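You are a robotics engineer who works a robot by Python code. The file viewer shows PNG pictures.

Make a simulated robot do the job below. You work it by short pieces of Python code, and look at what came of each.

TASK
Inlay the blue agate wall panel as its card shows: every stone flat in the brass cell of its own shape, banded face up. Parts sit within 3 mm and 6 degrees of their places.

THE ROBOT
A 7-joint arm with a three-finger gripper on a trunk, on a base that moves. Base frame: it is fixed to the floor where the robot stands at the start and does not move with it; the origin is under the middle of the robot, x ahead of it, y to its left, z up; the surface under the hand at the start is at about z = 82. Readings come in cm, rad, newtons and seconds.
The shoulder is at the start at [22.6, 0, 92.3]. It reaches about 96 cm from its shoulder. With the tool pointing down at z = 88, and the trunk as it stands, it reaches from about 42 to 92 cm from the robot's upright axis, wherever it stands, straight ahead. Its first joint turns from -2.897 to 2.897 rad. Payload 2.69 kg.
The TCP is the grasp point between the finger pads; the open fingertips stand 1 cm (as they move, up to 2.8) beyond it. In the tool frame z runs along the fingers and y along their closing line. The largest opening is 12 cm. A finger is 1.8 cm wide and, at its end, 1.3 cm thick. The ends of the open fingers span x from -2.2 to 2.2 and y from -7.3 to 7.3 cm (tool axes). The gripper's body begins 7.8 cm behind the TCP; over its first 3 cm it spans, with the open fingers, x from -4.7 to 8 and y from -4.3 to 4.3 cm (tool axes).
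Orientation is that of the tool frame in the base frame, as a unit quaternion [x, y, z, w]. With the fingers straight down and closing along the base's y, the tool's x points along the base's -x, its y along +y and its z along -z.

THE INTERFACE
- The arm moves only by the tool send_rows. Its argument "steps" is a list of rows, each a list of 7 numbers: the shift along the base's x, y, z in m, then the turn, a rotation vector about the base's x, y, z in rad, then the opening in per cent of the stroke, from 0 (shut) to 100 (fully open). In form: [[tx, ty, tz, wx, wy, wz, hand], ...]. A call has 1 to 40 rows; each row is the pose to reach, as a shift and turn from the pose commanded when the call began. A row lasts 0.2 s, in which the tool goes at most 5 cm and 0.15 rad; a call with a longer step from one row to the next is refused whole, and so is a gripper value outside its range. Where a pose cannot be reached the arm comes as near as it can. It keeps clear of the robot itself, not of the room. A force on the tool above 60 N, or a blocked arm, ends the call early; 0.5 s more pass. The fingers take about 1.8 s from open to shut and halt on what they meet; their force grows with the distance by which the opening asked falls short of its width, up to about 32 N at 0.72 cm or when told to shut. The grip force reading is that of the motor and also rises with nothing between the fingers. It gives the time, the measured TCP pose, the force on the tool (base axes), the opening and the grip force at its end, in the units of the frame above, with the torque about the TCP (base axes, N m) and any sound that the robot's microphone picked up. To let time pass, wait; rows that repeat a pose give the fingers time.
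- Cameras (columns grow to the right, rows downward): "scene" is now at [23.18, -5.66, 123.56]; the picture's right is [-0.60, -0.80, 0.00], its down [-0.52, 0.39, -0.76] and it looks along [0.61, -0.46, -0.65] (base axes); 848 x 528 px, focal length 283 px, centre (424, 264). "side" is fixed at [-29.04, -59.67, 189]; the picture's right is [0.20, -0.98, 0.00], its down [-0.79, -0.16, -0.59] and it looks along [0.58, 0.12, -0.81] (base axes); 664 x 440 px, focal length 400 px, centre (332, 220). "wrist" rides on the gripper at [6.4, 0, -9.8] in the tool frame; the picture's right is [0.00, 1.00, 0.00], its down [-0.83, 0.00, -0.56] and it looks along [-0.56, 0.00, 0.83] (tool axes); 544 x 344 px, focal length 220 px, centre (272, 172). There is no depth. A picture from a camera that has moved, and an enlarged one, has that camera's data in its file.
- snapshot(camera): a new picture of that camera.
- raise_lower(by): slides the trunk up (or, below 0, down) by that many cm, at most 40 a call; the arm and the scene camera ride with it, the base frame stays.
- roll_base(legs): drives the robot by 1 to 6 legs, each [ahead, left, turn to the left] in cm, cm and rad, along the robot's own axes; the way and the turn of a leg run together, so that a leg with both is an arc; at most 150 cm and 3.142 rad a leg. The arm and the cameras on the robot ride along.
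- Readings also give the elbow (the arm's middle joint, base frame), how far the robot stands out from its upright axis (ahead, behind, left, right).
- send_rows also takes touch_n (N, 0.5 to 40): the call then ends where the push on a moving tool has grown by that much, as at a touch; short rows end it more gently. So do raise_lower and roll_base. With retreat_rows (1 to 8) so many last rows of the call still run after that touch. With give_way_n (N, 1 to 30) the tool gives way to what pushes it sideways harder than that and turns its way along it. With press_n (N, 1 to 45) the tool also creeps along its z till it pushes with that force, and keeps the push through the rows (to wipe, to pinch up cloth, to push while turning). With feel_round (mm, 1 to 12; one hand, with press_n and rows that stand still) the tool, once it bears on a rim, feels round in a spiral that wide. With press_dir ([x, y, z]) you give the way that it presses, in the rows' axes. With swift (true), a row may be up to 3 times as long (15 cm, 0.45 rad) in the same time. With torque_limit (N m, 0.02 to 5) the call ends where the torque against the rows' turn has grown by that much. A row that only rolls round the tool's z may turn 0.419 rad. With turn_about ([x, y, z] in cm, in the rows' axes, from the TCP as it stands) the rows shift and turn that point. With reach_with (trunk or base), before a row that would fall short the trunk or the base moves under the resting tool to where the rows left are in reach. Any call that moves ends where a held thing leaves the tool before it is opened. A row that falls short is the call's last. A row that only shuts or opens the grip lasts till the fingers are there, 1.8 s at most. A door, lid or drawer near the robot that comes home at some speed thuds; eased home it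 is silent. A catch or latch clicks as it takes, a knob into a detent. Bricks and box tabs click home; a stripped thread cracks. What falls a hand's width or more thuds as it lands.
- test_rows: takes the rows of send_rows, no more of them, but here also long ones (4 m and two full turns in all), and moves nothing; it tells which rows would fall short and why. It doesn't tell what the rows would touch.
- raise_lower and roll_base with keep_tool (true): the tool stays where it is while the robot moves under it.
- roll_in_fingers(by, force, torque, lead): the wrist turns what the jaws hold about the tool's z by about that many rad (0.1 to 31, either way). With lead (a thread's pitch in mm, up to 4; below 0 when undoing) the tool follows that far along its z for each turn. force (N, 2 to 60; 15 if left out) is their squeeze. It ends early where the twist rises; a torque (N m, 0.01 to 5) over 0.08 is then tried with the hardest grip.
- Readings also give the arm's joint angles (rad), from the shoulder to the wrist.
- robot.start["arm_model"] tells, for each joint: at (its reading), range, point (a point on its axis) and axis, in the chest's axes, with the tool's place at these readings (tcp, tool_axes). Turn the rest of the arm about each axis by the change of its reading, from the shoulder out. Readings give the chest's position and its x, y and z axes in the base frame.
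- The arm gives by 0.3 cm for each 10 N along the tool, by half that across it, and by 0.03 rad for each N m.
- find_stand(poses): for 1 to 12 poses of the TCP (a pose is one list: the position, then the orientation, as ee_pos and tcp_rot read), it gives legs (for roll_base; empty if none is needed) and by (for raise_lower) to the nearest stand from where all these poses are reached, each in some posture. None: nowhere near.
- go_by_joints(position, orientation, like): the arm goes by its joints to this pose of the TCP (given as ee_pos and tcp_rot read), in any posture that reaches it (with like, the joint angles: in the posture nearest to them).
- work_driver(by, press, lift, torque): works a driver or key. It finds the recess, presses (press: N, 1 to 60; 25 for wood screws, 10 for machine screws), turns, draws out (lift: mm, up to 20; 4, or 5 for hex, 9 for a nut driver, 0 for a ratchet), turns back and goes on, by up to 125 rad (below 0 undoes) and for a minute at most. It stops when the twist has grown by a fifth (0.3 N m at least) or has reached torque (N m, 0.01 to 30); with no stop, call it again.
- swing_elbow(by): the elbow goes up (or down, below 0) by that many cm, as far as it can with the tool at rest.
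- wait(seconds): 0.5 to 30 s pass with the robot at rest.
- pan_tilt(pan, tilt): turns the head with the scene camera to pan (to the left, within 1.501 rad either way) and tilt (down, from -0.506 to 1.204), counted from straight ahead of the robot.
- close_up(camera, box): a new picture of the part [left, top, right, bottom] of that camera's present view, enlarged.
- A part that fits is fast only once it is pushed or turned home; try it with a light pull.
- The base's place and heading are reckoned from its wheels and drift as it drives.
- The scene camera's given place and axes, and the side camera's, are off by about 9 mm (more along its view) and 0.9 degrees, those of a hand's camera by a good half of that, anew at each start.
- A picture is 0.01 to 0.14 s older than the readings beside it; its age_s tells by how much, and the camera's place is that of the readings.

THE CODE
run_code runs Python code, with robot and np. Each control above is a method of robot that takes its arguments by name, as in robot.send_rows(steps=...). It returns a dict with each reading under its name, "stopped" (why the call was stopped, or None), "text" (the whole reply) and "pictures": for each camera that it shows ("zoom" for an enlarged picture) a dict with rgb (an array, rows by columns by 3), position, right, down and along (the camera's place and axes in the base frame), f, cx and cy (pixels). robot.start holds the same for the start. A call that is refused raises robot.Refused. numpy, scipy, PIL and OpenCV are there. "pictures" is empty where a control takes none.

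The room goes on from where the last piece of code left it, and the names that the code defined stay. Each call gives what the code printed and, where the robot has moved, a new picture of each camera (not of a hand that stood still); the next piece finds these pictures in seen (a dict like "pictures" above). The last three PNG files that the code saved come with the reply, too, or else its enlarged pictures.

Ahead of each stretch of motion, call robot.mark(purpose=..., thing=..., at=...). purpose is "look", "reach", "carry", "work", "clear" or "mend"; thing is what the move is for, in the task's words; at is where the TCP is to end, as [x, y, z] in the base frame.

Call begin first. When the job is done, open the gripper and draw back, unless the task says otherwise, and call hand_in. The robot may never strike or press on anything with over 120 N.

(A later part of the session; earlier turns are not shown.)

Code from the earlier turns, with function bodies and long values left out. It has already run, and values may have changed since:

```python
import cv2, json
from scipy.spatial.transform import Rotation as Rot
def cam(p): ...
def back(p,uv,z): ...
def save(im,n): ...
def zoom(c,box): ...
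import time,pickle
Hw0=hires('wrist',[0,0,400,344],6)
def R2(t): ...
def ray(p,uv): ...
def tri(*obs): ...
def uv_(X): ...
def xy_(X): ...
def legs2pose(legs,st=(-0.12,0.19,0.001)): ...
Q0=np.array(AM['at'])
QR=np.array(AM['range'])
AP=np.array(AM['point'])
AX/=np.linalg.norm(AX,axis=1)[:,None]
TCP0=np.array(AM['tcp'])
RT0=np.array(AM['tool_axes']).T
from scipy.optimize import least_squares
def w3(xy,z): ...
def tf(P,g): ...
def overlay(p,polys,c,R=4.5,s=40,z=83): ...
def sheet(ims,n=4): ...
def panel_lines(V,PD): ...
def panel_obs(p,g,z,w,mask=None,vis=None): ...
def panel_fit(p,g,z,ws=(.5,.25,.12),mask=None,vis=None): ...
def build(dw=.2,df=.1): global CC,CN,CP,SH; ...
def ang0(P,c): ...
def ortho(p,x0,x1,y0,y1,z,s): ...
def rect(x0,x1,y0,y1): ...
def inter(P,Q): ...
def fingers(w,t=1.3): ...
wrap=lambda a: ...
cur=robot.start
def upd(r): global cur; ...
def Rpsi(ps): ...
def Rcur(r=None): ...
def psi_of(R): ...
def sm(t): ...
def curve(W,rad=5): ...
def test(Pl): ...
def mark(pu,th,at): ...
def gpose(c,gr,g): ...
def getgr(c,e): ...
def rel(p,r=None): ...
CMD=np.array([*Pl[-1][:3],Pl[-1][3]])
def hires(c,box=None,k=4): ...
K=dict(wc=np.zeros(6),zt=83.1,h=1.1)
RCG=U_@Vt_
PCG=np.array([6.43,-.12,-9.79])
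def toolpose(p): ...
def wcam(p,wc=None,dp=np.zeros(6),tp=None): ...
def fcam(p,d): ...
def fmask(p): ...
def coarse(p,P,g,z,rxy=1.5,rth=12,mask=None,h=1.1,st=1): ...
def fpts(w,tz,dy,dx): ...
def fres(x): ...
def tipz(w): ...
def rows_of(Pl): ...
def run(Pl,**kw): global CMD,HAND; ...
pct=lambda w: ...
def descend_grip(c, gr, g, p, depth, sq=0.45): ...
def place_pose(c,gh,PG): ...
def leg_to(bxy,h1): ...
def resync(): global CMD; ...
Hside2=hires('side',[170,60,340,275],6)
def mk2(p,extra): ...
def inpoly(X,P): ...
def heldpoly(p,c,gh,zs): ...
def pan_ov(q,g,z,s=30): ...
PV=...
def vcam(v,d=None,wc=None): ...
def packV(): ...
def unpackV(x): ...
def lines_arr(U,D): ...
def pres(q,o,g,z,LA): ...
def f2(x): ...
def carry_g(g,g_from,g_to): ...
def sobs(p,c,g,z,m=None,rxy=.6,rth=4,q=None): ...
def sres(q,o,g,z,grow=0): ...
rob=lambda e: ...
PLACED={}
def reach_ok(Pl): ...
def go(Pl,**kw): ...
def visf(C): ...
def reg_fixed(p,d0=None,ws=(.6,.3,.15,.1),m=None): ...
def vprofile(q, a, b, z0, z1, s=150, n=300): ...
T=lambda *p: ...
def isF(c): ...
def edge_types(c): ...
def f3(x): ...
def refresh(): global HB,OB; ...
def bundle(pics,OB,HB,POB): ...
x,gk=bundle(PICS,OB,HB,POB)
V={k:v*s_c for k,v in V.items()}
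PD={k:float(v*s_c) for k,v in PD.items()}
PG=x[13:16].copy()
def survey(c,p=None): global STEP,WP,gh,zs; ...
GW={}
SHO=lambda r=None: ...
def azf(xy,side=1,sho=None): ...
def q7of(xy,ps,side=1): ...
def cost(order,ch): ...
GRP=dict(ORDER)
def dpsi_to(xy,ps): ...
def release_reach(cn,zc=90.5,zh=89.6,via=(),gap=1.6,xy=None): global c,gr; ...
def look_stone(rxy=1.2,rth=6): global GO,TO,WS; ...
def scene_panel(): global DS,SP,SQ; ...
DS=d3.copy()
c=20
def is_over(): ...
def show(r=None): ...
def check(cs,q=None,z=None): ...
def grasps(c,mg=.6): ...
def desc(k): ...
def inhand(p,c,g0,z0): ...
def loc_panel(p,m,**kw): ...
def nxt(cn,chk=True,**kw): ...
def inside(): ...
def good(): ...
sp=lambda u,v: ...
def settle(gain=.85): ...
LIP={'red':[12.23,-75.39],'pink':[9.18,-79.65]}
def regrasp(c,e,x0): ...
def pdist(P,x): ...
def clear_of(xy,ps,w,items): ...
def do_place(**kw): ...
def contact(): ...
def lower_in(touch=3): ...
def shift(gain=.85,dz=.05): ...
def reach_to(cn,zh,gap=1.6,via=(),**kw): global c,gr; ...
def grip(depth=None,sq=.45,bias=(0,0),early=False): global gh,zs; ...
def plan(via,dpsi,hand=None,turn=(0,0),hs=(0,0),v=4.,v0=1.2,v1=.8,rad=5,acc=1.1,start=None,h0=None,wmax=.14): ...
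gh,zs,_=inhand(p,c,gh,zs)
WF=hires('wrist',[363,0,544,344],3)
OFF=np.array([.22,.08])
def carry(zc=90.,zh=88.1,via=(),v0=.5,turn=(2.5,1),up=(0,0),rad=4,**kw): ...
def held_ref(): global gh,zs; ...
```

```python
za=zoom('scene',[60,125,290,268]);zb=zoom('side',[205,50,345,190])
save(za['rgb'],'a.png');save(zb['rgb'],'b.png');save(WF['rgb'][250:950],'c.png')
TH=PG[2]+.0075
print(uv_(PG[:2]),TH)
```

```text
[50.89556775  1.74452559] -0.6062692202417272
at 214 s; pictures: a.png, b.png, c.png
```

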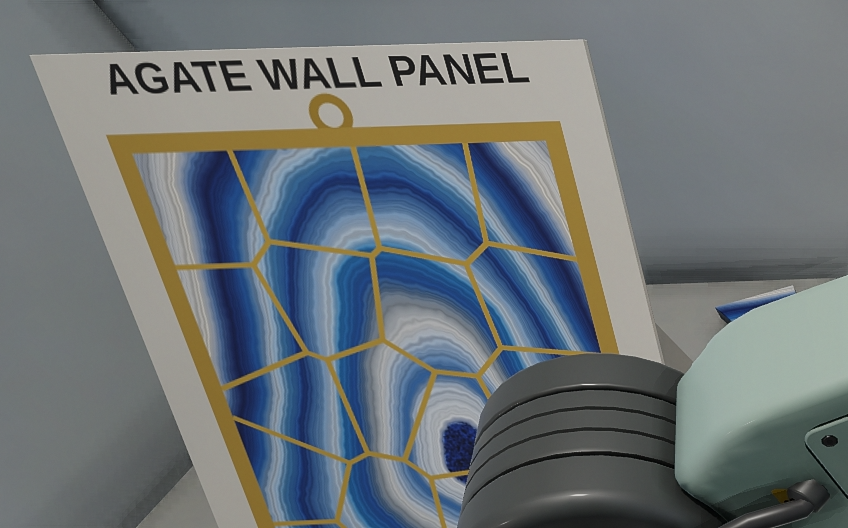

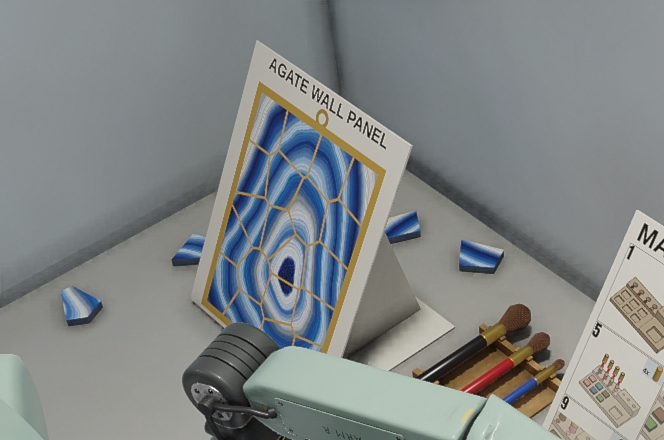

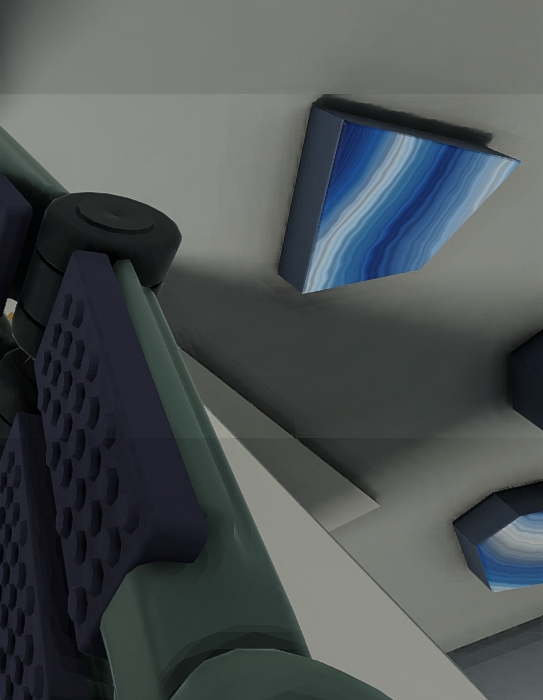

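```python
dS=PV[4]['d'].copy();qq,_=None,None
# re-register the side camera to the present panel model (picture of the empty panel)
LA=lines_arr(V,PD);d=dS.copy()
for w in(.3,.15,.1):
    o=panel_obs(fcam(Hside2,d),PG,K['zw'],w);d=least_squares(lambda d:np.r_[.4*rob(pres(fcam(Hside2,d),o,PG,K['zw'],LA)/(w/7)),d/[1,1,1,.016,.016,.016]],d,x_scale='jac').x
dS=d;print(dS.round(3))
qa=fcam(za,DS);qb=fcam(zb,dS);U=lambda X:uv_(X).round(1)
for n,a,b in(('top L',(30,55),(257,40)),('top R',(584,40),(410,146))):
    X,e=tri((qa,a),(qb,b));print(n,U(X),np.round(e,2))
for n,b in dict(footBR=(454,327),propR=(420,309),cardBL=(193,302),tabL1=(0,308),tabL2=(215,190),tabB1=(412,172),tabB2=(595,300)).items(): print(n,U(back(qb,np.array(b),81.95)))
qw=wcam(WF);print('foot BL',U(back(qw,np.array([380,755.]),82.1)))
def plane(q,a,b):
    C,d1=ray(q,a);_,d2=ray(q,b);return C,np.array([np.cross(d1,[0,0,1]),np.cross(d2,[0,0,1])]).mean(0)
P1_=plane(qa,(97,0),(135,48));P2_=plane(qb,(326,10),(342,90))
X=np.linalg.solve([P1_[1][:2],P2_[1][:2]],[P1_[1]@P1_[0],P2_[1]@P2_[0]]);print('room corner',U(X))
qs=fcam(Hside2,dS);q0=wcam(Hw0);ims=[]
# start-frame wrist picture -> present frame through stones 14 and 12
sh_=np.mean([np.array([65.65,6.683])-gk[(14,False)][:2],np.array([47.04,-9.67])-gk[(12,False)][:2]],0);print(sh_)
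for k,q,g0,rt,sh in((10,q0,gk[(10,False)],4,sh_),(13,q0,gk[(13,False)],4,sh_),(17,q0,gk[(17,False)],4,sh_),(7,q0,GW[7],179,sh_),(5,qs,GW[5],8,0*sh_),(4,qs,GW[4],10,0*sh_)):
    g,sc=coarse(q,SH[k],g0,83.05,1.5,rt,st=1 if rt<20 else 3);o=sobs(None,k,g,83.05,q=q);g=o['g'];ims.append(overlay(q,[(tf(SH[k],g),(255,0,0))],g,4.5,26,83.05))
    GW[k]=g+np.r_[sh,0];print(k,GW[k].round(2),U(GW[k][:2]),round(o['sc'],1))
save(sheet(ims,6),'a.png')
```

```text
[-0.538 -0.171 -0.085  0.011 -0.001 -0.005]
top L [ 76.5  45.2 110.2] [0.06 0.06]
top R [ 76.   18.9 110.3] [0.04 0.04]
footBR [80.5 19.2 82. ]
propR [79.6 24.4 82. ]
cardBL [60.4 44.9 82. ]
tabL1 [42.8 60.8 82. ]
tabL2 [75.1 60.7 82. ]
tabB1 [96.3 45.1 82. ]
tabB2 [96.  10.5 82. ]
foot BL [80.8 44.7 82.1]
room corner [98.2 62.1]
[-0.03783637 -0.44994977]
10 [71.28 15.51  4.24] [49.7 53.4] 3.9
13 [83.57  4.7   1.89] [66.  51.5] 4.2
17 [95.06 -0.39  3.78] [78.3 53.8] 3.6
7 [ 99.06 -10.1    5.33] [87.2 48.1] 2.4
5 [ 89.06 -30.54   4.55] [90.6 25.7] 3.7
4 [ 92.76 -19.39   2.19] [87.3 36.9] 2.5
at 214 s; pictures: a.png
```

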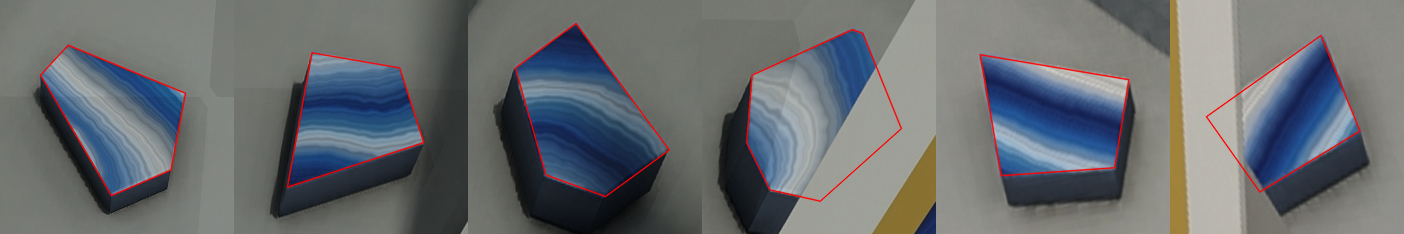

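```python
st=cur['robot x, y, heading'];res=set();t0=time.time()
for v in np.arange(-20,45,6.5):
  for u in [95,97.5,99.5,101.5]:
    P=list(xy_([u,v,85.7]));r=robot.find_stand(poses=[[float(a) for a in P]+[0,1,0,0]])
    if r.get('legs') is None: continue
    p,h=legs2pose(r['legs'],st);q=uv_(p)
    if q[0]<40: res.add((round(float(q[0]),1),round(float(q[1]),1),round(float(h-TH),2),r['by']))
print(sorted(res),time.time()-t0)
z=zoom('side',[60,250,300,440])
```

```text
[(6.8, -11.1, -0.2, 0.0), (6.8, 5.7, -0.2, 0.0), (6.8, 5.7, 0.06, 0.0), (6.8, 22.4, -0.2, 0.0), (6.8, 22.4, 0.06, 0.0)] 33.909865856170654
at 214 s; pictures: scene, wrist, side, 924_zoom.png
```

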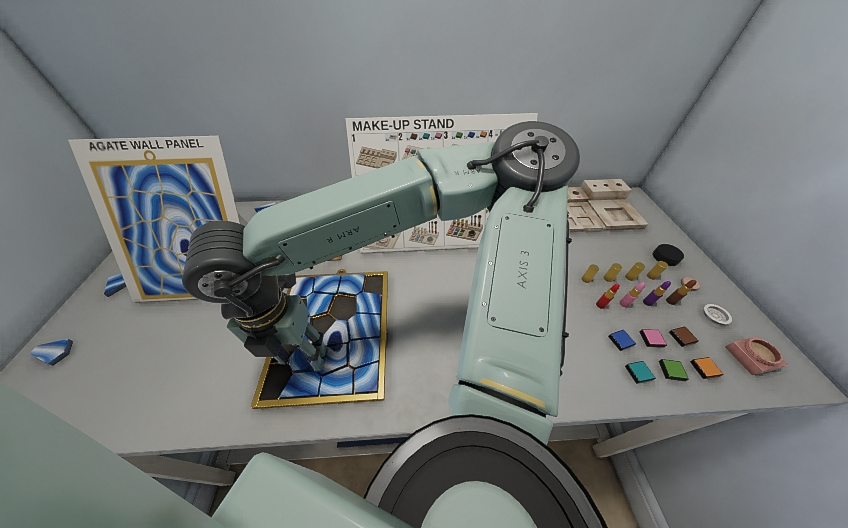

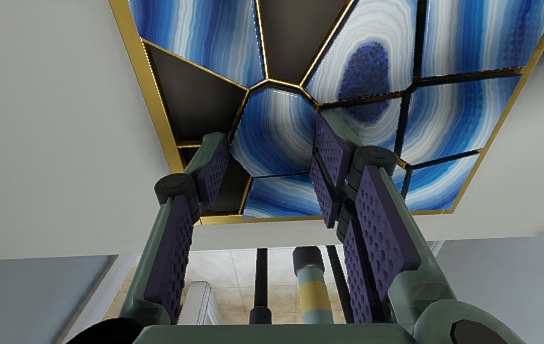

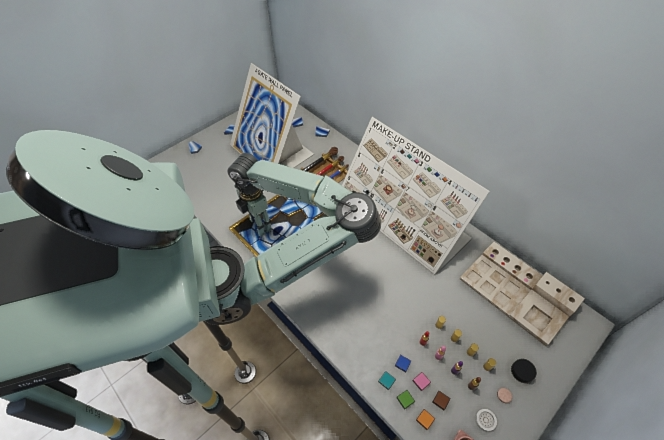

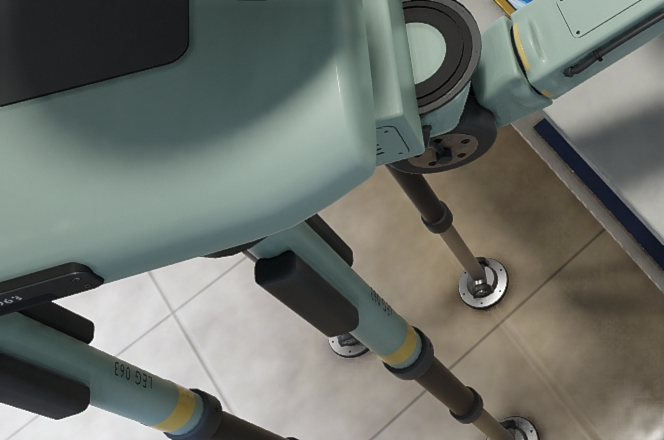

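```python
def rodr(a,t):
    Kx=np.array([[0,-a[2],a[1]],[a[2],0,-a[0]],[-a[1],a[0],0]]);return np.eye(3)+np.sin(t)*Kx+(1-np.cos(t))*Kx@Kx
def fk(q,chest,h):
    R=np.eye(3);t=np.zeros(3);pts=[];axs=[]
    for i in range(7):
        p=R@AP[i]+t;a=R@AX[i];pts.append(p);axs.append(a)
        Ri=rodr(a,q[i]-Q0[i]);R=Ri@R;t=Ri@(t-p)+p
    Rz=rodr([0,0,1],h)
    return np.array(pts)@Rz.T+chest,np.array(axs)@Rz.T,Rz@(R@TCP0+t)+chest,Rz@R@RT0
LU=np.linalg.norm(AP[3]-AP[1]);LF=np.linalg.norm(AP[5]-AP[3]);LT=23.54
def arm(S,T,sw):
    # sw: 0 elbow up, + to the left, - to the right; returns elbow, joint-5 point, wrist, upper-arm end, q2 elevation
    W=np.array(T)+[0,0,LT];d=W-S;D=np.linalg.norm(d)
    if D>72.2 or D<27.6: return None
    e=d/D;l=np.cross([0,0,1],e);l/=np.linalg.norm(l);up=np.cross(e,l);n=np.cos(sw)*up+np.sin(sw)*l
    al=np.arccos(D/(LU+LF));E=S+LU*(np.cos(al)*e+np.sin(al)*n);b=al+.0965
    ua=np.cos(b)*e+np.sin(b)*n;fa=np.cos(b)*e-np.sin(b)*n
    return dict(E=E,W=W,ua=ua,fa=fa,F0=W-36*fa,el=np.arcsin(ua[2]),q6=np.arccos(-fa[2]),az=np.arctan2(fa[1],fa[0]),azu=np.arctan2(ua[1],ua[0]))
pts,axs,t,R=fk(np.array(cur['joint angles']),np.array(cur['chest position']),cur['robot x, y, heading'][2])
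def swivel(r=None):
    r=r or cur;pts,_,_,_=fk(np.array(r['joint angles']),np.array(r['chest position']),r['robot x, y, heading'][2]);S,E,W=pts[1],pts[3],pts[5]
    e=(W-S)/np.linalg.norm(W-S);l=np.cross([0,0,1],e);l/=np.linalg.norm(l);up=np.cross(e,l);return np.arctan2((E-S)@l,(E-S)@up)
a=arm(pts[1],t,swivel());print(swivel(),a['fa'].round(3),axs[4].round(3),a['el']+np.pi/2,a['q6'],cur['joint angles'])
CA=np.array([60.5,82.]);CB=np.array([76.6,110.3])
def dcard(X):
    X=np.atleast_2d(X);p=X[:,[0,2]];e=CB-CA;s=np.clip((p-CA)@e/(e@e),0,1);d=np.linalg.norm(p-CA-s[:,None]*e,axis=1)
    return np.hypot(d,np.maximum(0,np.maximum(18.9-X[:,1],X[:,1]-45.2)))
def fclear(a): return dcard(a['W']+np.linspace(0,1,73)[:,None]*(a['F0']-a['W'])).min()
FAR={k:np.r_[uv_(GW[k][:2]),85.7] for k in(4,5,7,17,13,10)}
for u0,v0,h in [(7,22,0),(7,30,0),(10,14,0),(10,22,0),(10,30,0),(12,22,0),(12,30,0),(10,30,.2),(10,30,-.2),(10,22,.2),(13,14,0),(13,22,0)]:
    S=np.array([u0+22.6*np.cos(h),v0+22.6*np.sin(h),103.5]);out=[]
    for k in(4,5,7,17,13):
        b=[]
        for sw in np.arange(-1.6,1.61,.05):
            a=arm(S,FAR[k],sw)
            if a and a['el']<.58 and a['E'][1]<56: b.append((round(fclear(a),1),round(sw,2)))
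        out.append((k,*[float(x_) for x_ in max(b)]) if b else (k,None))
    print((u0,v0,h),out,[round(np.linalg.norm(uv_(tf(CC[k],PG))-S[:2])) for k in(17,13,10)],round(np.linalg.norm(FAR[10][:2]-S[:2])))
```

```text
-1.3235630005731538 [ 0.285  0.948 -0.145] [ 0.284  0.948 -0.145] 1.8730152905194821 1.4252887022284042 [-0.009, 1.873, -1.477, 2.349, -1.286, 1.428, 1.944]
(7, 22, 0) [(4, 4.4, -0.75), (5, 5.1, -0.7), (7, 4.9, 1.6), (17, 8.9, 1.6), (13, 10.7, 1.2)] [17, 21, 28] 37
(7, 30, 0) [(4, 4.1, -0.8), (5, 5.1, 0.7), (7, 6.0, 1.1), (17, 3.2, -0.9), (13, 10.2, -1.0)] [23, 27, 34] 31
(10, 14, 0) [(4, 5.2, -0.75), (5, 7.2, -1.6), (7, 4.8, -0.5), (17, 8.5, 1.6), (13, 10.7, 1.6)] [10, 15, 21] 43
(10, 22, 0) [(4, 4.8, -0.85), (5, 5.8, -1.6), (7, 5.5, 1.6), (17, 8.9, 1.35), (13, 10.7, 1.2)] [15, 19, 26] 36
(10, 30, 0) [(4, 4.5, -0.85), (5, 5.5, 0.8), (7, 6.2, 0.95), (17, 3.0, -0.9), (13, 10.0, -1.0)] [22, 25, 32] 29
(12, 22, 0) [(4, 5.3, -0.85), (5, 6.4, -1.6), (7, 5.7, 1.6), (17, 8.9, 1.25), (13, 10.7, 1.25)] [14, 17, 25] 35
(12, 30, 0) [(4, 4.7, -0.9), (5, 5.7, 0.85), (7, 6.4, 0.9), (17, 2.6, -0.95), (13, 9.8, -1.0)] [21, 24, 31] 28
(10, 30, 0.2) [(4, 4.2, -0.85), (5, 5.8, 0.75), (7, 4.6, -0.85), (17, 3.0, -0.95), (13, 10.3, -1.0)] [26, 29, 36] 26
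(10, 30, -0.2) [(4, 4.6, -0.85), (5, 5.2, -0.8), (7, 6.3, 1.6), (17, 8.8, 0.95), (13, 9.9, -1.0)] [18, 22, 29] 33
(10, 22, 0.2) [(4, 4.6, -0.85), (5, 5.2, 0.8), (7, 6.0, 1.35), (17, 8.8, 0.9), (13, 9.9, -1.0)] [19, 22, 30] 32
(13, 14, 0) [(4, 5.7, -0.85), (5, 8.2, -1.6), (7, 5.7, -0.65), (17, 8.6, 1.6), (13, 10.7, 1.6)] [7, 12, 19] 42
(13, 22, 0) [(4, 5.3, -0.9), (5, 6.7, -1.6), (7, 5.9, 1.6), (17, 8.9, 1.25), (13, 10.7, 1.25)] [13, 17, 24] 34
at 214 s; pictures: none, as the robot has not moved
```

```python
CU={k:np.r_[uv_(tf(CC[k],PG)),86.6] for k in(4,5,7,17,13,10)};print({k:v.round(1) for k,v in CU.items()})
SW=np.arange(-1.9,1.9,.05)
def pick_best(S,k,h,lim=.56):
    b=[]
    for sw in SW:
        a=arm(S,FAR[k],sw)
        if a and a['el']<lim and a['E'][1]<54 and abs(a['azu']-h)<1.55 and a['q6']<1.9:
            if sw>0 and arm(S,FAR[k],0)['el']>lim: continue
            b.append((round(float(fclear(a)),1),round(float(sw),2)))
    return max(b) if b else(-9,0)
def place_ok(S,k,h):
    for dz in(0,-9.3):
        for sw in np.arange(-1.7,-1.,.1):
            a=arm(S+[0,0,dz],CU[k],sw)
            if a and np.linalg.norm(a['W']-S-[0,0,dz])>28.2 and a['el']<.56 and a['azu']-h>-1.62 and a['q6']<1.95: return 0 if dz==0 else 1
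    return 9
for name,ks,us,vs in(('B',(10,13,17),(-8,-5,-2,1),(18,22,26,29)),('C',(4,5,7),(7,9,11),(4,8,12,16,20,24))):
    out=[]
    for u0 in us:
      for v0 in vs:
        for h in(-.3,-.15,0,.15):
            if u0+12.4*np.cos(h)+14.7*abs(np.sin(h))+3.2>29: continue
            S=np.array([u0+22.6*np.cos(h),v0+22.6*np.sin(h),103.5]);pl=[place_ok(S,k,h) for k in ks]
            if max(pl)>1: continue
            pk=[pick_best(S,k,h) for k in ks];out.append((min(p[0] for p in pk),(u0,v0,h),pk,pl))
    print(name);[print(o) for o in sorted(out,reverse=True)[:9]];[print(' *',o) for o in sorted([o for o in out if sum(o[3])==0],reverse=True)[:4]]
```

```text
{4: array([61.1, -6.3, 86.6]), 5: array([55.6,  9.6, 86.6]), 7: array([55.5, -0.3, 86.6]), 17: array([41.2,  9.8, 86.6]), 13: array([47. ,  9.8, 86.6]), 10: array([51.3,  3.7, 86.6])}
B
(8.7, (-5, 29, -0.15), [(23.9, -1.0), (10.7, -0.9), (8.7, 1.85)], [0, 0, 1])
(8.5, (-5, 26, -0.15), [(23.8, -1.0), (10.7, -0.85), (8.5, 1.75)], [0, 0, 1])
(8.4, (-5, 29, -0.3), [(23.9, -1.0), (10.7, -0.85), (8.4, 1.6)], [0, 0, 0])
(8.4, (-8, 29, -0.15), [(24.1, -1.0), (10.7, -0.85), (8.4, 1.85)], [0, 0, 0])
(8.3, (-2, 26, -0.3), [(23.5, -1.0), (10.6, -0.85), (8.3, 1.85)], [0, 0, 1])
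(7.9, (-5, 22, -0.15), [(23.7, -1.0), (10.7, -0.8), (7.9, 1.6)], [0, 0, 1])
(7.9, (-8, 26, -0.15), [(24.0, -1.0), (10.7, -0.8), (7.9, 1.8)], [0, 0, 0])
(7.9, (-8, 22, 0), [(24.0, -1.0), (10.7, -0.8), (7.9, 1.6)], [0, 0, 1])
(7.8, (-5, 26, -0.3), [(23.8, -1.0), (10.7, -0.8), (7.8, 1.8)], [0, 0, 1])
 * (8.4, (-5, 29, -0.3), [(23.9, -1.0), (10.7, -0.85), (8.4, 1.6)], [0, 0, 0])
 * (8.4, (-8, 29, -0.15), [(24.1, -1.0), (10.7, -0.85), (8.4, 1.85)], [0, 0, 0])
 * (7.9, (-8, 26, -0.15), [(24.0, -1.0), (10.7, -0.8), (7.9, 1.8)], [0, 0, 0])
 * (-9, (-8, 29, -0.3), [(24.1, -1.0), (10.7, -0.8), (-9, 0)], [0, 0, 0])
C
(4.4, (9, 24, -0.3), [(4.5, -0.8), (6.9, -1.9), (4.4, -0.55)], [0, 1, 0])
(4.2, (9, 16, -0.15), [(4.8, -0.75), (7.9, -1.9), (4.2, -0.35)], [0, 1, 0])
(4.0, (9, 20, -0.3), [(4.5, -0.75), (7.5, -1.9), (4.0, -0.3)], [0, 1, 0])
(4.0, (7, 20, -0.15), [(4.3, -0.75), (6.5, -1.9), (4.0, -0.4)], [0, 1, 0])
(3.9, (7, 24, -0.3), [(4.3, -0.7), (6.0, -1.9), (3.9, -0.35)], [0, 0, 0])
(3.4, (7, 16, -0.15), [(4.4, -0.65), (7.0, -1.9), (3.4, -0.15)], [0, 1, 0])
(3.3, (9, 12, -0.15), [(4.8, -0.65), (8.3, -1.9), (3.3, -0.1)], [0, 1, 1])
(3.3, (9, 8, 0), [(4.8, -0.65), (8.4, -1.9), (3.3, -0.2)], [0, 1, 1])
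(3.2, (7, 20, -0.3), [(4.2, -0.65), (6.6, -1.9), (3.2, -0.1)], [0, 1, 0])
 * (3.9, (7, 24, -0.3), [(4.3, -0.7), (6.0, -1.9), (3.9, -0.35)], [0, 0, 0])
at 214 s; pictures: none, as the robot has not moved
```

```python
def leanT(T,ang,dirn): # equivalent upright TCP giving the same wrist place; lean about the fingertips
    L=LT+2.8;return np.array(T)+[L*np.sin(ang)*np.cos(dirn),L*np.sin(ang)*np.sin(dirn),-L*(1-np.cos(ang))]
def best(S,T,h,side,lim=.57):
    b=[]
    for sw in SW[SW*side>-.01]:
        a=arm(S,T,sw)
        if a and a['el']<lim and a['E'][1]<54 and abs(a['azu']-h)<1.55: b.append((round(float(fclear(a)),1),round(float(sw),2),round(float(a['az']),2)))
    return max(b) if b else None
for u0,v0,h in[(7,10,0),(7,16,-.1),(9,8,0),(9,12,0),(9,16,-.1),(10,12,0),(10,16,-.1),(11,12,0),(11,8,0)]:
    S=np.array([u0+22.6*np.cos(h),v0+22.6*np.sin(h),103.5])
    print((u0,v0,h),[best(S,leanT(FAR[4],a,-.32),h,-1) for a in(0,.07,.12)],'5:',best(S,FAR[5],h,-1),'pl4',place_ok(S,4,h),'pl5',place_ok(S,5,h))
for u0,v0,h in[(1.5,30,0),(4,30,0),(7,30,0),(2,28,.15),(5,28,.15),(7,27,.2)]:
    S=np.array([u0+22.6*np.cos(h),v0+22.6*np.sin(h),103.5])
    print((u0,v0,h),'7:',best(S,FAR[7],h,1),'17:',best(S,FAR[17],h,1),'top el',[round(arm(S,FAR[k]+[0,0,4],0)['el'],2) for k in(7,17)],'d17',round(np.linalg.norm(CU[17][:2]-S[:2]),1))
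for u0,v0,h in[(-8,26,-.15),(-6,27,-.25),(-5,29,-.3)]:
    S=np.array([u0+22.6*np.cos(h),v0+22.6*np.sin(h),103.5]);print((u0,v0,h),[(sw,round(fclear(arm(S,FAR[17],sw)),1),round(arm(S,FAR[17],sw)['el'],2)) for sw in(-1.3,-.6,0,.6,1.3)],[place_ok(S,k,h) for k in(5,10,13,17)])
```

```text
(7, 10, 0) [(4.4, -0.6, 0.78), (4.9, -0.45, 0.66), (5.0, -0.3, 0.56)] 5: (7.4, -1.9, 0.84) pl4 0 pl5 1
(7, 16, -0.1) [(4.5, -0.65, 0.77), (4.9, -0.6, 0.71), (5.2, -0.5, 0.63)] 5: (6.9, -1.9, 0.8) pl4 0 pl5 1
(9, 8, 0) [(4.8, -0.65, 0.86), (5.3, -0.55, 0.77), (5.5, -0.45, 0.69)] 5: (8.4, -1.9, 0.92) pl4 0 pl5 1
(9, 12, 0) [(5.0, -0.7, 0.86), (5.4, -0.65, 0.79), (5.7, -0.6, 0.74)] 5: (8.0, -1.9, 0.88) pl4 9 pl5 1
(9, 16, -0.1) [(4.8, -0.75, 0.87), (5.3, -0.7, 0.8), (5.6, -0.65, 0.74)] 5: (7.8, -1.9, 0.86) pl4 0 pl5 1
(10, 12, 0) [(5.1, -0.75, 0.91), (5.6, -0.7, 0.84), (5.9, -0.65, 0.78)] 5: (8.4, -1.9, 0.91) pl4 9 pl5 9
(10, 16, -0.1) [(5.0, -0.8, 0.92), (5.5, -0.75, 0.85), (5.8, -0.7, 0.79)] 5: (8.2, -1.9, 0.89) pl4 1 pl5 1
(11, 12, 0) [(5.3, -0.8, 0.96), (5.8, -0.75, 0.89), (6.1, -0.7, 0.83)] 5: (8.8, -1.9, 0.94) pl4 9 pl5 9
(11, 8, 0) [(5.2, -0.75, 0.96), (5.9, -0.65, 0.87), (6.1, -0.6, 0.81)] 5: (9.2, -1.9, 0.98) pl4 9 pl5 9
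(1.5, 30, 0) 7: (5.7, 1.85, -0.23) 17: None top el [np.float64(0.65), np.float64(0.85)] d17 26.5
(4, 30, 0) 7: (5.4, 1.1, -0.24) 17: None top el [np.float64(0.74), np.float64(0.91)] d17 25.0
(7, 30, 0) 7: (5.7, 0.9, -0.23) 17: None top el [np.float64(0.82), np.float64(0.98)] d17 23.3
(2, 28, 0.15) 7: (5.5, 1.25, -0.25) 17: None top el [np.float64(0.68), np.float64(0.87)] d17 27.4
(5, 28, 0.15) 7: (5.6, 0.95, -0.24) 17: None top el [np.float64(0.77), np.float64(0.94)] d17 25.7
(7, 27, 0.2) 7: (5.8, 0.85, -0.24) 17: None top el [np.float64(0.82), np.float64(0.98)] d17 24.9
(-8, 26, -0.15) [(-1.3, np.float64(4.8), np.float64(0.15)), (-0.6, np.float64(5.8), np.float64(0.29)), (0, np.float64(6.8), np.float64(0.34)), (0.6, np.float64(7.5), np.float64(0.29)), (1.3, np.float64(7.9), np.float64(0.15))] [0, 0, 0, 0]
(-6, 27, -0.25) [(-1.3, np.float64(4.2), np.float64(0.16)), (-0.6, np.float64(5.5), np.float64(0.34)), (0, np.float64(6.7), np.float64(0.4)), (0.6, np.float64(7.6), np.float64(0.34)), (1.3, np.float64(8.1), np.float64(0.16))] [0, 0, 0, 0]
(-5, 29, -0.3) [(-1.3, np.float64(3.8), np.float64(0.18)), (-0.6, np.float64(5.5), np.float64(0.39)), (0, np.float64(6.9), np.float64(0.46)), (0.6, np.float64(7.8), np.float64(0.39)), (1.3, np.float64(8.3), np.float64(0.18))] [0, 0, 0, 0]
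at 214 s; pictures: none, as the robot has not moved
```

```python
qn=dict(STEP['q'],f=219.7,cx=272,cy=172);print('table edge',U(back(qn,np.array([[60,257.],[300,245.5],[500,236.]]),81.95)))
LEAN=0.
def Rtool(ps,la=None): return rodr([0,0,1],ps)@rodr([0,1,0],LEAN if la is None else la)@np.diag([-1.,1,-1])
def rows_of(Pl):
    rows=[];R0=Rtool(CMD[3])
    for r in Pl:
        d=r[3]-CMD[3];la=r[5] if len(r)>5 else LEAN
        if abs(la-LEAN)<1e-9: w=np.array([0,0,d])
        else:
            w=Rot.from_matrix(Rtool(r[3],la)@R0.T).as_rotvec()
            if abs(w[2]-d)>1: n=np.linalg.norm(w);w=w*(n-2*np.pi)/n
        rows.append([float(a) for a in(*((r[:3]-CMD[:3])/100),*w,r[4])])
    return rows
_run=run
def run(Pl,**kw):
    global LEAN
    r=_run(Pl,**kw)
    if len(Pl[-1])>5 and not r['stopped']: LEAN=float(Pl[-1][5])
    return r
def withlean(Pl,la): return np.c_[Pl,LEAN+(la-LEAN)*sm(np.arange(1,len(Pl)+1)/len(Pl))]
MA=np.array([72.2,82.]);MB=np.array([87.8,108.6])
def dmake(X):
    X=np.atleast_2d(X);p=X[:,[0,2]];e=MB-MA;s=np.clip((p-MA)@e/(e@e),0,1);d=np.linalg.norm(p-MA-s[:,None]*e,axis=1)
    return np.hypot(d,np.maximum(0,np.maximum(-44.2-X[:,1],X[:,1]+1.8)))
def links(q,r=None):
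    r=r or cur;pts,axs,t,R=fk(np.array(q),np.array(r['chest position']),r['robot x, y, heading'][2]);s=np.linspace(0,1,60)[:,None]
    F=uv_(pts[5]-36*s*axs[4]);Up=uv_(pts[1]+36*s*axs[2]);E=uv_(pts[3]);W=uv_(pts[5])
    Hn=uv_(np.vstack([t+R@np.array(p) for p in[(x_,y_,z_) for x_ in(-4.7,4.7) for y_ in(-4.3,4.3) for z_ in(-7.8,-12)]+[(9.3,y_,z_) for y_ in(-1.7,1.7) for z_ in(-9.5,-13)]]))
    return dict(fore=dcard(F).min(),foreM=dmake(F).min(),elb=min(dcard(E)[0],dmake(E)[0],62.1-E[1]),wrist=min(dcard(W)[0],dmake(W)[0],98.2-W[0],62.1-W[1]),hand=min(dcard(Hn).min(),dmake(Hn).min(),98.2-Hn[:,0].max(),62.1-Hn[:,1].max()),Ez=E[2],q2=q[1])
def jac(q,r):
    pts,axs,t,R=fk(q,np.array(r['chest position']),r['robot x, y, heading'][2]);return np.vstack([np.cross(axs,t-pts).T/100,axs.T]),t,R
def sim(Pl,q=None,verbose=True):
    q=np.array(cur['joint angles']) if q is None else q.copy();_,t0,_=jac(q,cur);off=t0-CMD[:3];out=[]
    for r in Pl:
        Rg=Rtool(r[3],r[5] if len(r)>5 else None)
        for it in range(8):
            J,t,R=jac(q,cur);e=np.r_[(r[:3]+off-t)/100,Rot.from_matrix(Rg@R.T).as_rotvec()]
            dq=J.T@np.linalg.solve(J@J.T+1e-5*np.eye(6),e)*(.35 if it<5 else 1);q=np.clip(q+dq,QR[:,0],QR[:,1])
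        out.append(links(q))
    if verbose: print('sim min',{k:round(float(min(o[k] for o in out)),1) for k in out[0] if k!='q2'},'end',{k:round(float(v),2) for k,v in out[-1].items()},q.round(2))
    return q
def now(): print('now',{k:round(float(v),2) for k,v in links(cur['joint angles']).items()},'uv',U(np.array(cur['ee_pos'])),'sw %.2f'%swivel(),cur['joint angles'])
GRP[4]=getgr(4,1);p4,ps4=gpose(4,GRP[4],GW[4]);d=wrap(ps4-CMD[3])%(2*np.pi);print(ps4,d)
T_=xy_([67,6,91.5]);w0=cur['grip_width'];h0=pct(w0+.6)
P1=plan([[*CMD[:2],91],T_],d*.75,hand=pct(GRP[4]['w']+1.6),turn=(2.5,0),hs=(2,0),v0=.5,h0=h0,rad=4);reach_ok(P1);sim(P1)
mark('clear','stone for cell 14',[*CMD[:2],91]);run(np.array([np.r_[CMD,h0]]));PLACED[14]=np.r_[tf(CC[14],PG),PG[2]]
c=4;gr=GRP[4];mark('reach','stone for cell 4',[*p4,89.5]);run(P1);now()
im=check([14,3]);save(np.hstack(im),'a.png')
```

```text
table edge [[ 32.5  27.6  82. ]
 [ 32.5   3.4  82. ]
 [ 32.4 -16.   82. ]]
-0.9537600421752526 2.8575195058296936
sim min {'fore': 16.7, 'foreM': 22.1, 'elb': 28.4, 'wrist': 16.7, 'hand': 6.8, 'Ez': 107.9} end {'fore': 16.69, 'foreM': 22.07, 'elb': 28.39, 'wrist': 16.69, 'hand': 6.81, 'Ez': 107.93, 'q2': 1.68} [-0.1   1.68 -1.37  1.66 -1.45  1.76 -0.77]
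t 215.0 pos [39.59, -20.74, 86.62] psi 2.475 tilt [-0.003 -0.003] F [0.0, 0.1, -0.1] w 5.72 gf 0.0 q7 1.944 elb [26.25, -54.02, 114.39] trunk 0.1 
t 219.2 pos [58.55, -33.12, 91.37] psi -1.663 tilt [0.    0.003] F [0.0, -0.3, -0.7] w 5.39 gf 0.0 q7 -0.778 elb [29.07, -53.24, 109.22] trunk 0.1 
now {'fore': 16.7, 'foreM': 22.09, 'elb': 29.2, 'wrist': 16.7, 'hand': 6.86, 'Ez': 109.15, 'q2': 1.71} uv [67.   6.1 91.4] sw -1.57 [-0.087, 1.71, -1.414, 1.663, -1.414, 1.712, -0.778]
reg [-0.096  0.275  0.165 -0.    -0.001 -0.002] 622 [0.005 0.014]
placed 14 off [-0.03  0.02] deg 0.7 sc 3.6 grow 0.004 [-0.0, 0.01, -0.0, 0.0, 0.01, -0.0, 0.0]
placed 3 off [ 0.04 -0.  ] deg -0.2 sc 4.0 grow 0.012 [0.01, -0.01, -0.0, 0.01, -0.01]
at 219 s; pictures: scene, wrist, side, a.png
```

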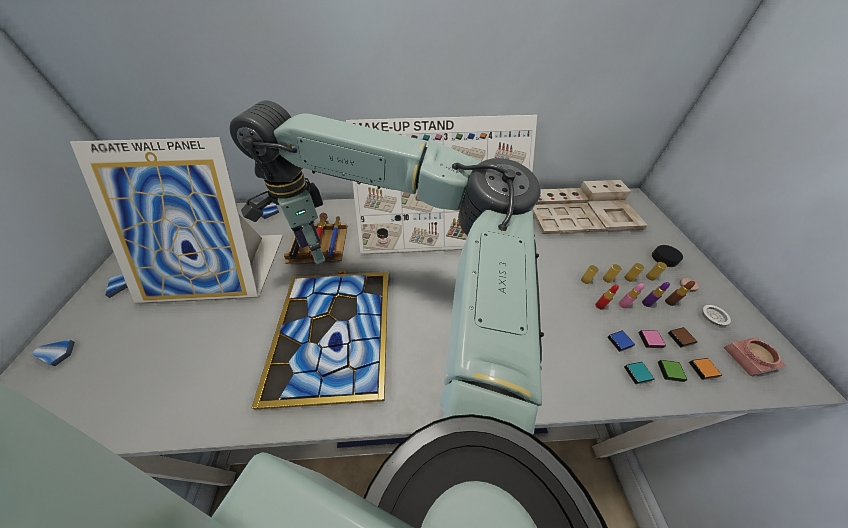

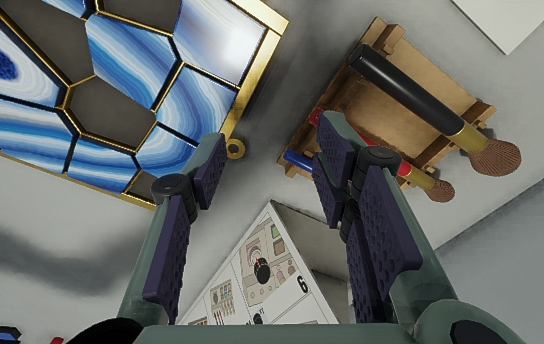

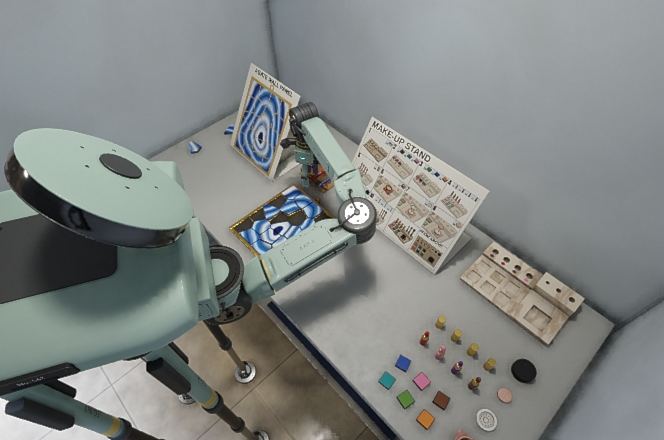

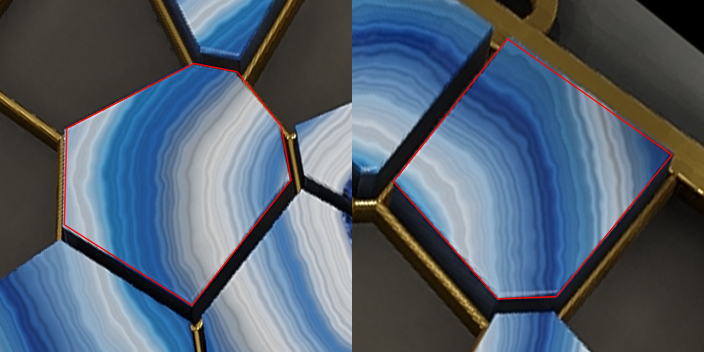

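```python
lg=leg_to(xy_([10,17]),TH-.15);print(lg)
r=upd(robot.roll_base(legs=[lg],keep_tool=True));resync();show();now();st=cur['robot x, y, heading'];print(U(np.array(st[:2])),st[2]-TH,cur['stands out'])
```

```text
[1.9853954014265942, 26.709997610225276, 0.3157307797582729]
t 227.8 pos [58.84, -32.32, 91.42] psi -1.647 tilt [0.    0.003] F [-0.2, 0.5, 0.6] w 5.39 gf 0.0 q7 -1.084 elb [25.81, -43.07, 104.63] trunk 0.3 stopped in leg 1: the robot was blocked (the scanner: something stands
{'stops so far': 1}
now {'fore': 16.13, 'foreM': 23.02, 'elb': 34.28, 'wrist': 16.13, 'hand': 5.98, 'Ez': 104.58, 'q2': 1.57} uv [66.8  7.  91.4] sw -1.73 [1.107, 1.573, -1.222, 2.243, -1.344, 1.836, -1.084]
[ 9.  16.1] -0.15073077975827276 [63.3, 30.6, 30.6, 37.6]
at 228 s; pictures: scene, wrist, side
```

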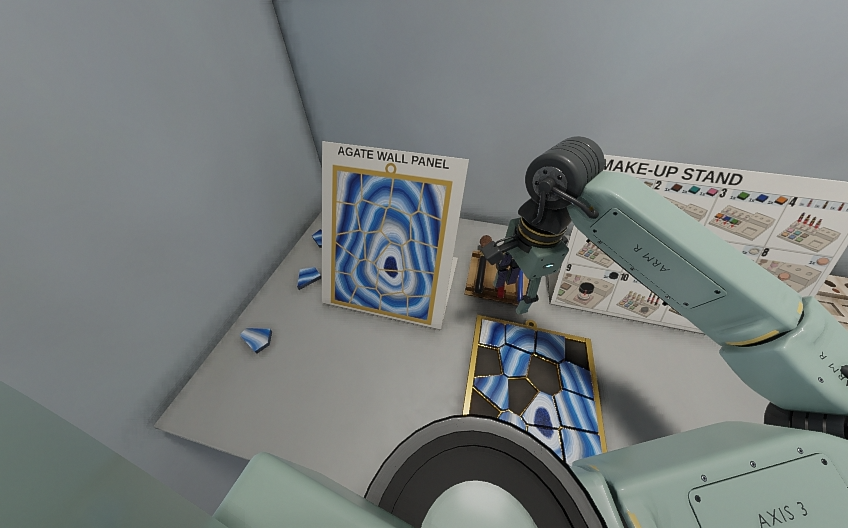

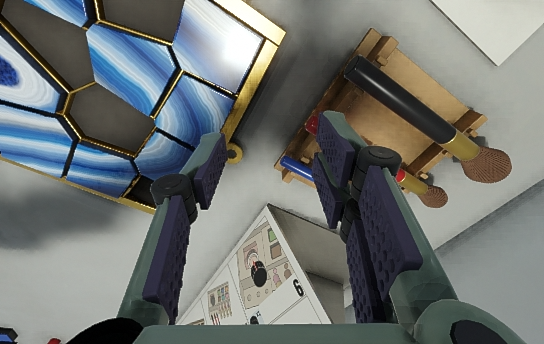

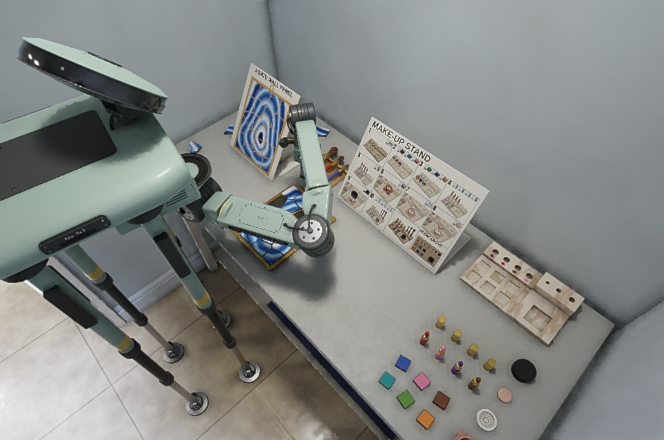

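```python
print(cur['stopped'])
def rereg(p,m=None,ws=(1.,.6,.35,.2,.1)):
    global PG,TH,GW,PLACED,LIP,WO,DS
    q,t,R,o=loc_panel(p,m or fmask(p),ws=ws,sxy=1.5);t0,R0=toolpose(p)
    dth=wrap(psi_of(R0)-psi_of(R));mv=lambda g:np.r_[t0[:2]+R2(dth)@(np.array(g[:2])-t[:2]),g[2]+dth]
    print('frame change at panel',(mv(PG)-PG).round(3))
    PG=mv(PG);GW={k:mv(v) for k,v in GW.items()};PLACED={k:mv(v) for k,v in PLACED.items()};WO=mv(WO);TH=WO[2]
    im=p['rgb'].copy()
    for u in o['uv']: cv2.circle(im,(int(u[0]),int(u[1])),3,(255,0,0),-1)
    return im
WO=np.array([0,0,TH])
def uv_(X): X=np.array(X,float);X[...,:2]=(X[...,:2]-WO[:2])@R2(TH);return X
def xy_(X): X=np.array(X,float);X[...,:2]=X[...,:2]@R2(TH).T+WO[:2];return X
p=hires('wrist',None,3);im=rereg(p);save(cv2.resize(im,None,fx=.6,fy=.6,interpolation=cv2.INTER_AREA),'a.png');now();print(U(np.array(st[:2])),st[2]-TH)
```

```text
stopped in leg 1: the robot was blocked (the scanner: something stands in the base's way); the commanded pose is now the measured one
panel n 244 res [0.006 0.017] dp [-0.036 -0.163 -0.057  0.    -0.001 -0.006] tool [ 58.88 -32.47  91.35] tilt [0.0013 0.0023]
frame change at panel [0.007 0.07  0.006]
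now {'fore': 16.21, 'foreM': 22.92, 'elb': 34.36, 'wrist': 16.21, 'hand': 6.1, 'Ez': 104.58, 'q2': 1.57} uv [66.8  6.8 91.4] sw -1.73 [1.107, 1.573, -1.222, 2.243, -1.344, 1.836, -1.084]
[ 9.1 16.3] -0.15652798987365768
at 228 s; pictures: a.png
```

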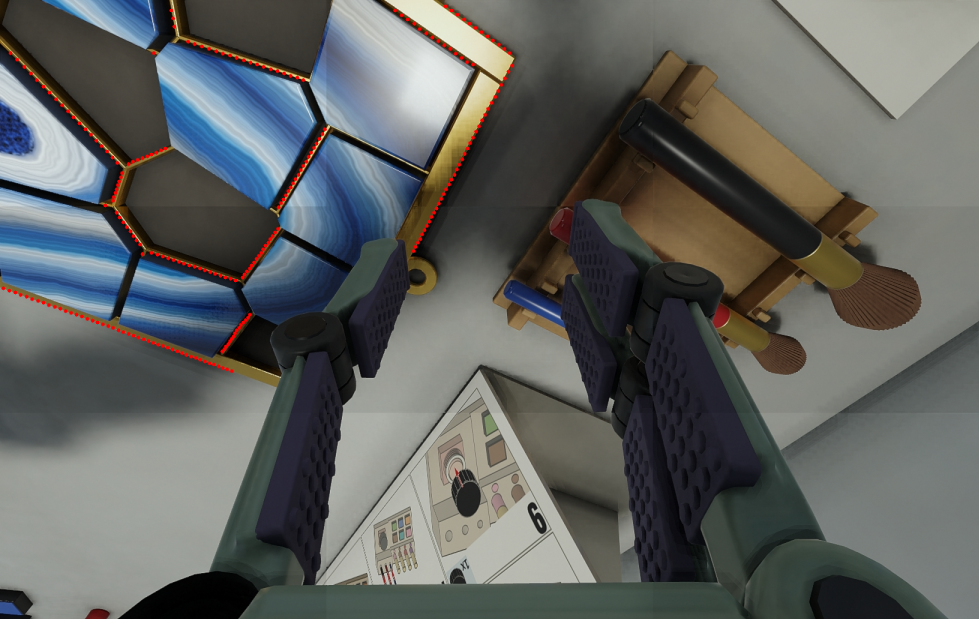

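```python
p4,ps4=gpose(4,gr,GW[4]);LA4=.085;print(U(p4))
Pl=plan([xy_([76,8.5,93]),xy_([88.5,8.5,93.5]),xy_([88.5,21,93.5])],wrap(ps4-CMD[3]),turn=(0,22),v=3,rad=5)
Pl=withlean(Pl,LA4);sim(Pl);reach_ok(Pl)
mark('reach','stone for cell 4',[*p4,89.5]);run(Pl);now()
r=upd(robot.swing_elbow(by=14));show();now();print(r['text'].split('\n')[-3:])
```

```text
[86.9 37. ]
sim min {'fore': 9.8, 'foreM': 10.0, 'elb': 19.7, 'wrist': 7.8, 'hand': 2.9, 'Ez': 104.7} end {'fore': 9.77, 'foreM': 13.3, 'elb': 19.72, 'wrist': 7.81, 'hand': 2.86, 'Ez': 107.23, 'q2': 1.66} [ 0.38  1.66 -1.31  1.34 -1.46  1.87 -1.95]
t 231.1 pos [84.85, -32.79, 93.18] psi -0.951 tilt [-0.05   0.073] F [-0.4, -0.4, -0.6] w 5.39 gf 0.0 q7 -1.97 elb [50.54, -38.65, 111.1] trunk 0.3 
{'stops so far': 1}
now {'fore': 10.17, 'foreM': 14.57, 'elb': 22.38, 'wrist': 7.77, 'hand': 2.85, 'Ez': 111.17, 'q2': 1.78} uv [88.6 21.1 93.2] sw -1.51 [0.401, 1.78, -1.478, 1.344, -1.304, 1.74, -1.97]
t 232.5 pos [84.86, -32.74, 93.11] psi -0.951 tilt [-0.047  0.074] F [0.5, 0.0, -0.1] w 5.39 gf 0.0 q7 -2.161 elb [50.27, -33.37, 122.15] trunk 0.3 
{'out of reach, approached as far as the arm can': 'row 1', 'stops so far': 1}
now {'fore': 11.31, 'foreM': 19.51, 'elb': 26.82, 'wrist': 7.69, 'hand': 2.76, 'Ez': 122.06, 'q2': 2.16} uv [88.5 21.2 93.1] sw -0.89 [0.333, 2.157, -2.0, 1.342, -0.81, 1.403, -2.161]
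['chest axes: [[0.7272, -0.6864, -0.0001], [0.6864, 0.7272, 0.0001], [0.0, -0.0001, 1.0]]', 'head pan, tilt: [0.4, 0.85]', 'stops so far: 1']
at 232 s; pictures: scene, wrist, side
```

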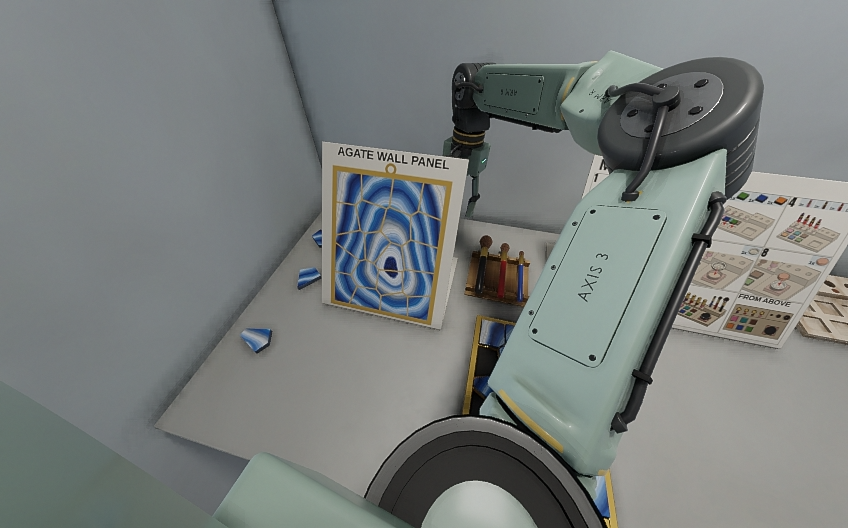

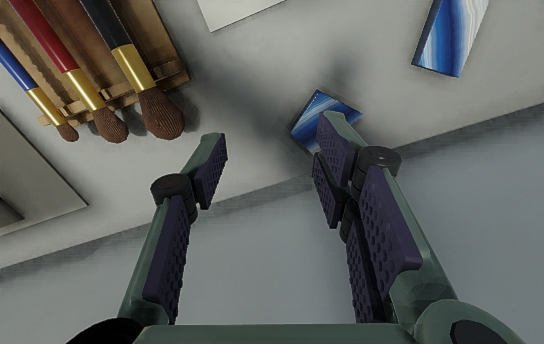

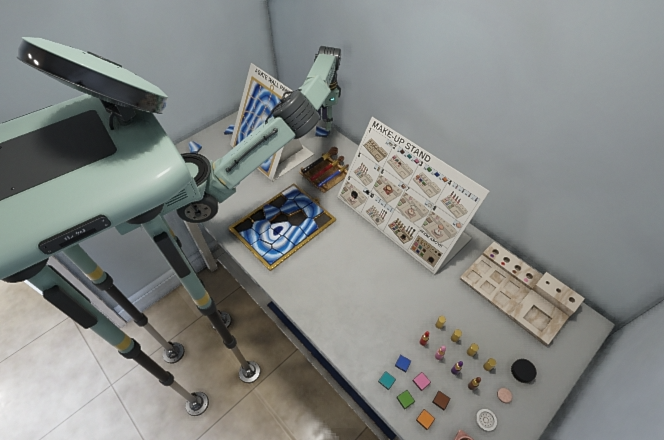

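```python
def toolpose(p):
    if 'tp' not in p:
        C,Rc,*_=cam(p);Rs=[p['Rt'],Rc.T@RCG];ps=[p['ee'],C-Rs[0]@PCG]
        if 'cmd' in p: Rs.append(Rtool(p['cmd'][3]))
        U_,_,Vt=np.linalg.svd(np.mean(Rs,0));p['tp']=(np.mean(ps,0),U_@Vt)
    return p['tp']
p=hires('wrist',[181,0,544,229],3);q=wcam(p);ims=[]
for k in(4,5):
    o=sobs(p,k,GW[k],K['zt'],fmask(p),1.2,8);print(k,o['g'].round(2),GW[k].round(2),round(o['sc'],1));ims.append(overlay(q,[(tf(SH[k],o['g']),(255,0,0))],o['g'],4.5,32,K['zt']))
    if o['sc']>1.8: GW[k]=o['g']
print('wall/table back edge',U(back(q,np.array([[(500-181)*3,108*3.],[(280-181)*3,179*3]]),81.95)))
save(np.hstack(ims),'a.png')
p4,ps4=gpose(4,gr,GW[4]);H4=np.r_[p4+2.8*LEAN*np.array([np.cos(ps4),np.sin(ps4)]),93.2];print(U(H4))
Pl=plan([(CMD[:3]+H4)/2],wrap(ps4-CMD[3]),v=2,v0=.8,v1=.8);sim(Pl);go(Pl);now()
```

```text
4 [ 92.81 -19.11   2.18] [ 92.72 -19.03   2.19] 3.1
5 [ 89.21 -30.2    4.55] [ 89.08 -30.2    4.55] 2.6
wall/table back edge [[95.3 42.2 82. ]
 [95.5 19.9 82. ]]
[87.2 36.9 93.2]
sim min {'fore': 9.6, 'foreM': 20.3, 'elb': 22.7, 'wrist': 7.8, 'hand': 2.9, 'Ez': 121.6} end {'fore': 9.58, 'foreM': 23.77, 'elb': 22.66, 'wrist': 8.39, 'hand': 3.4, 'Ez': 121.59, 'q2': 2.14} [ 0.17  2.14 -2.02  1.3  -0.81  1.4  -2.03]
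t 233.8 pos [88.99, -25.78, 93.35] psi -0.968 tilt [-0.05   0.072] F [0.5, 0.1, 0.5] w 5.39 gf 0.1 q7 -1.941 elb [54.42, -32.83, 117.97] trunk 0.3 
{'stops so far': 1}
now {'fore': 8.46, 'foreM': 21.19, 'elb': 21.29, 'wrist': 8.24, 'hand': 3.27, 'Ez': 117.79, 'q2': 2.01} uv [88.  29.2 93.4] sw -1.13 [0.22, 2.009, -1.794, 1.281, -1.004, 1.531, -1.941]
at 234 s; pictures: scene, wrist, side, a.png
```

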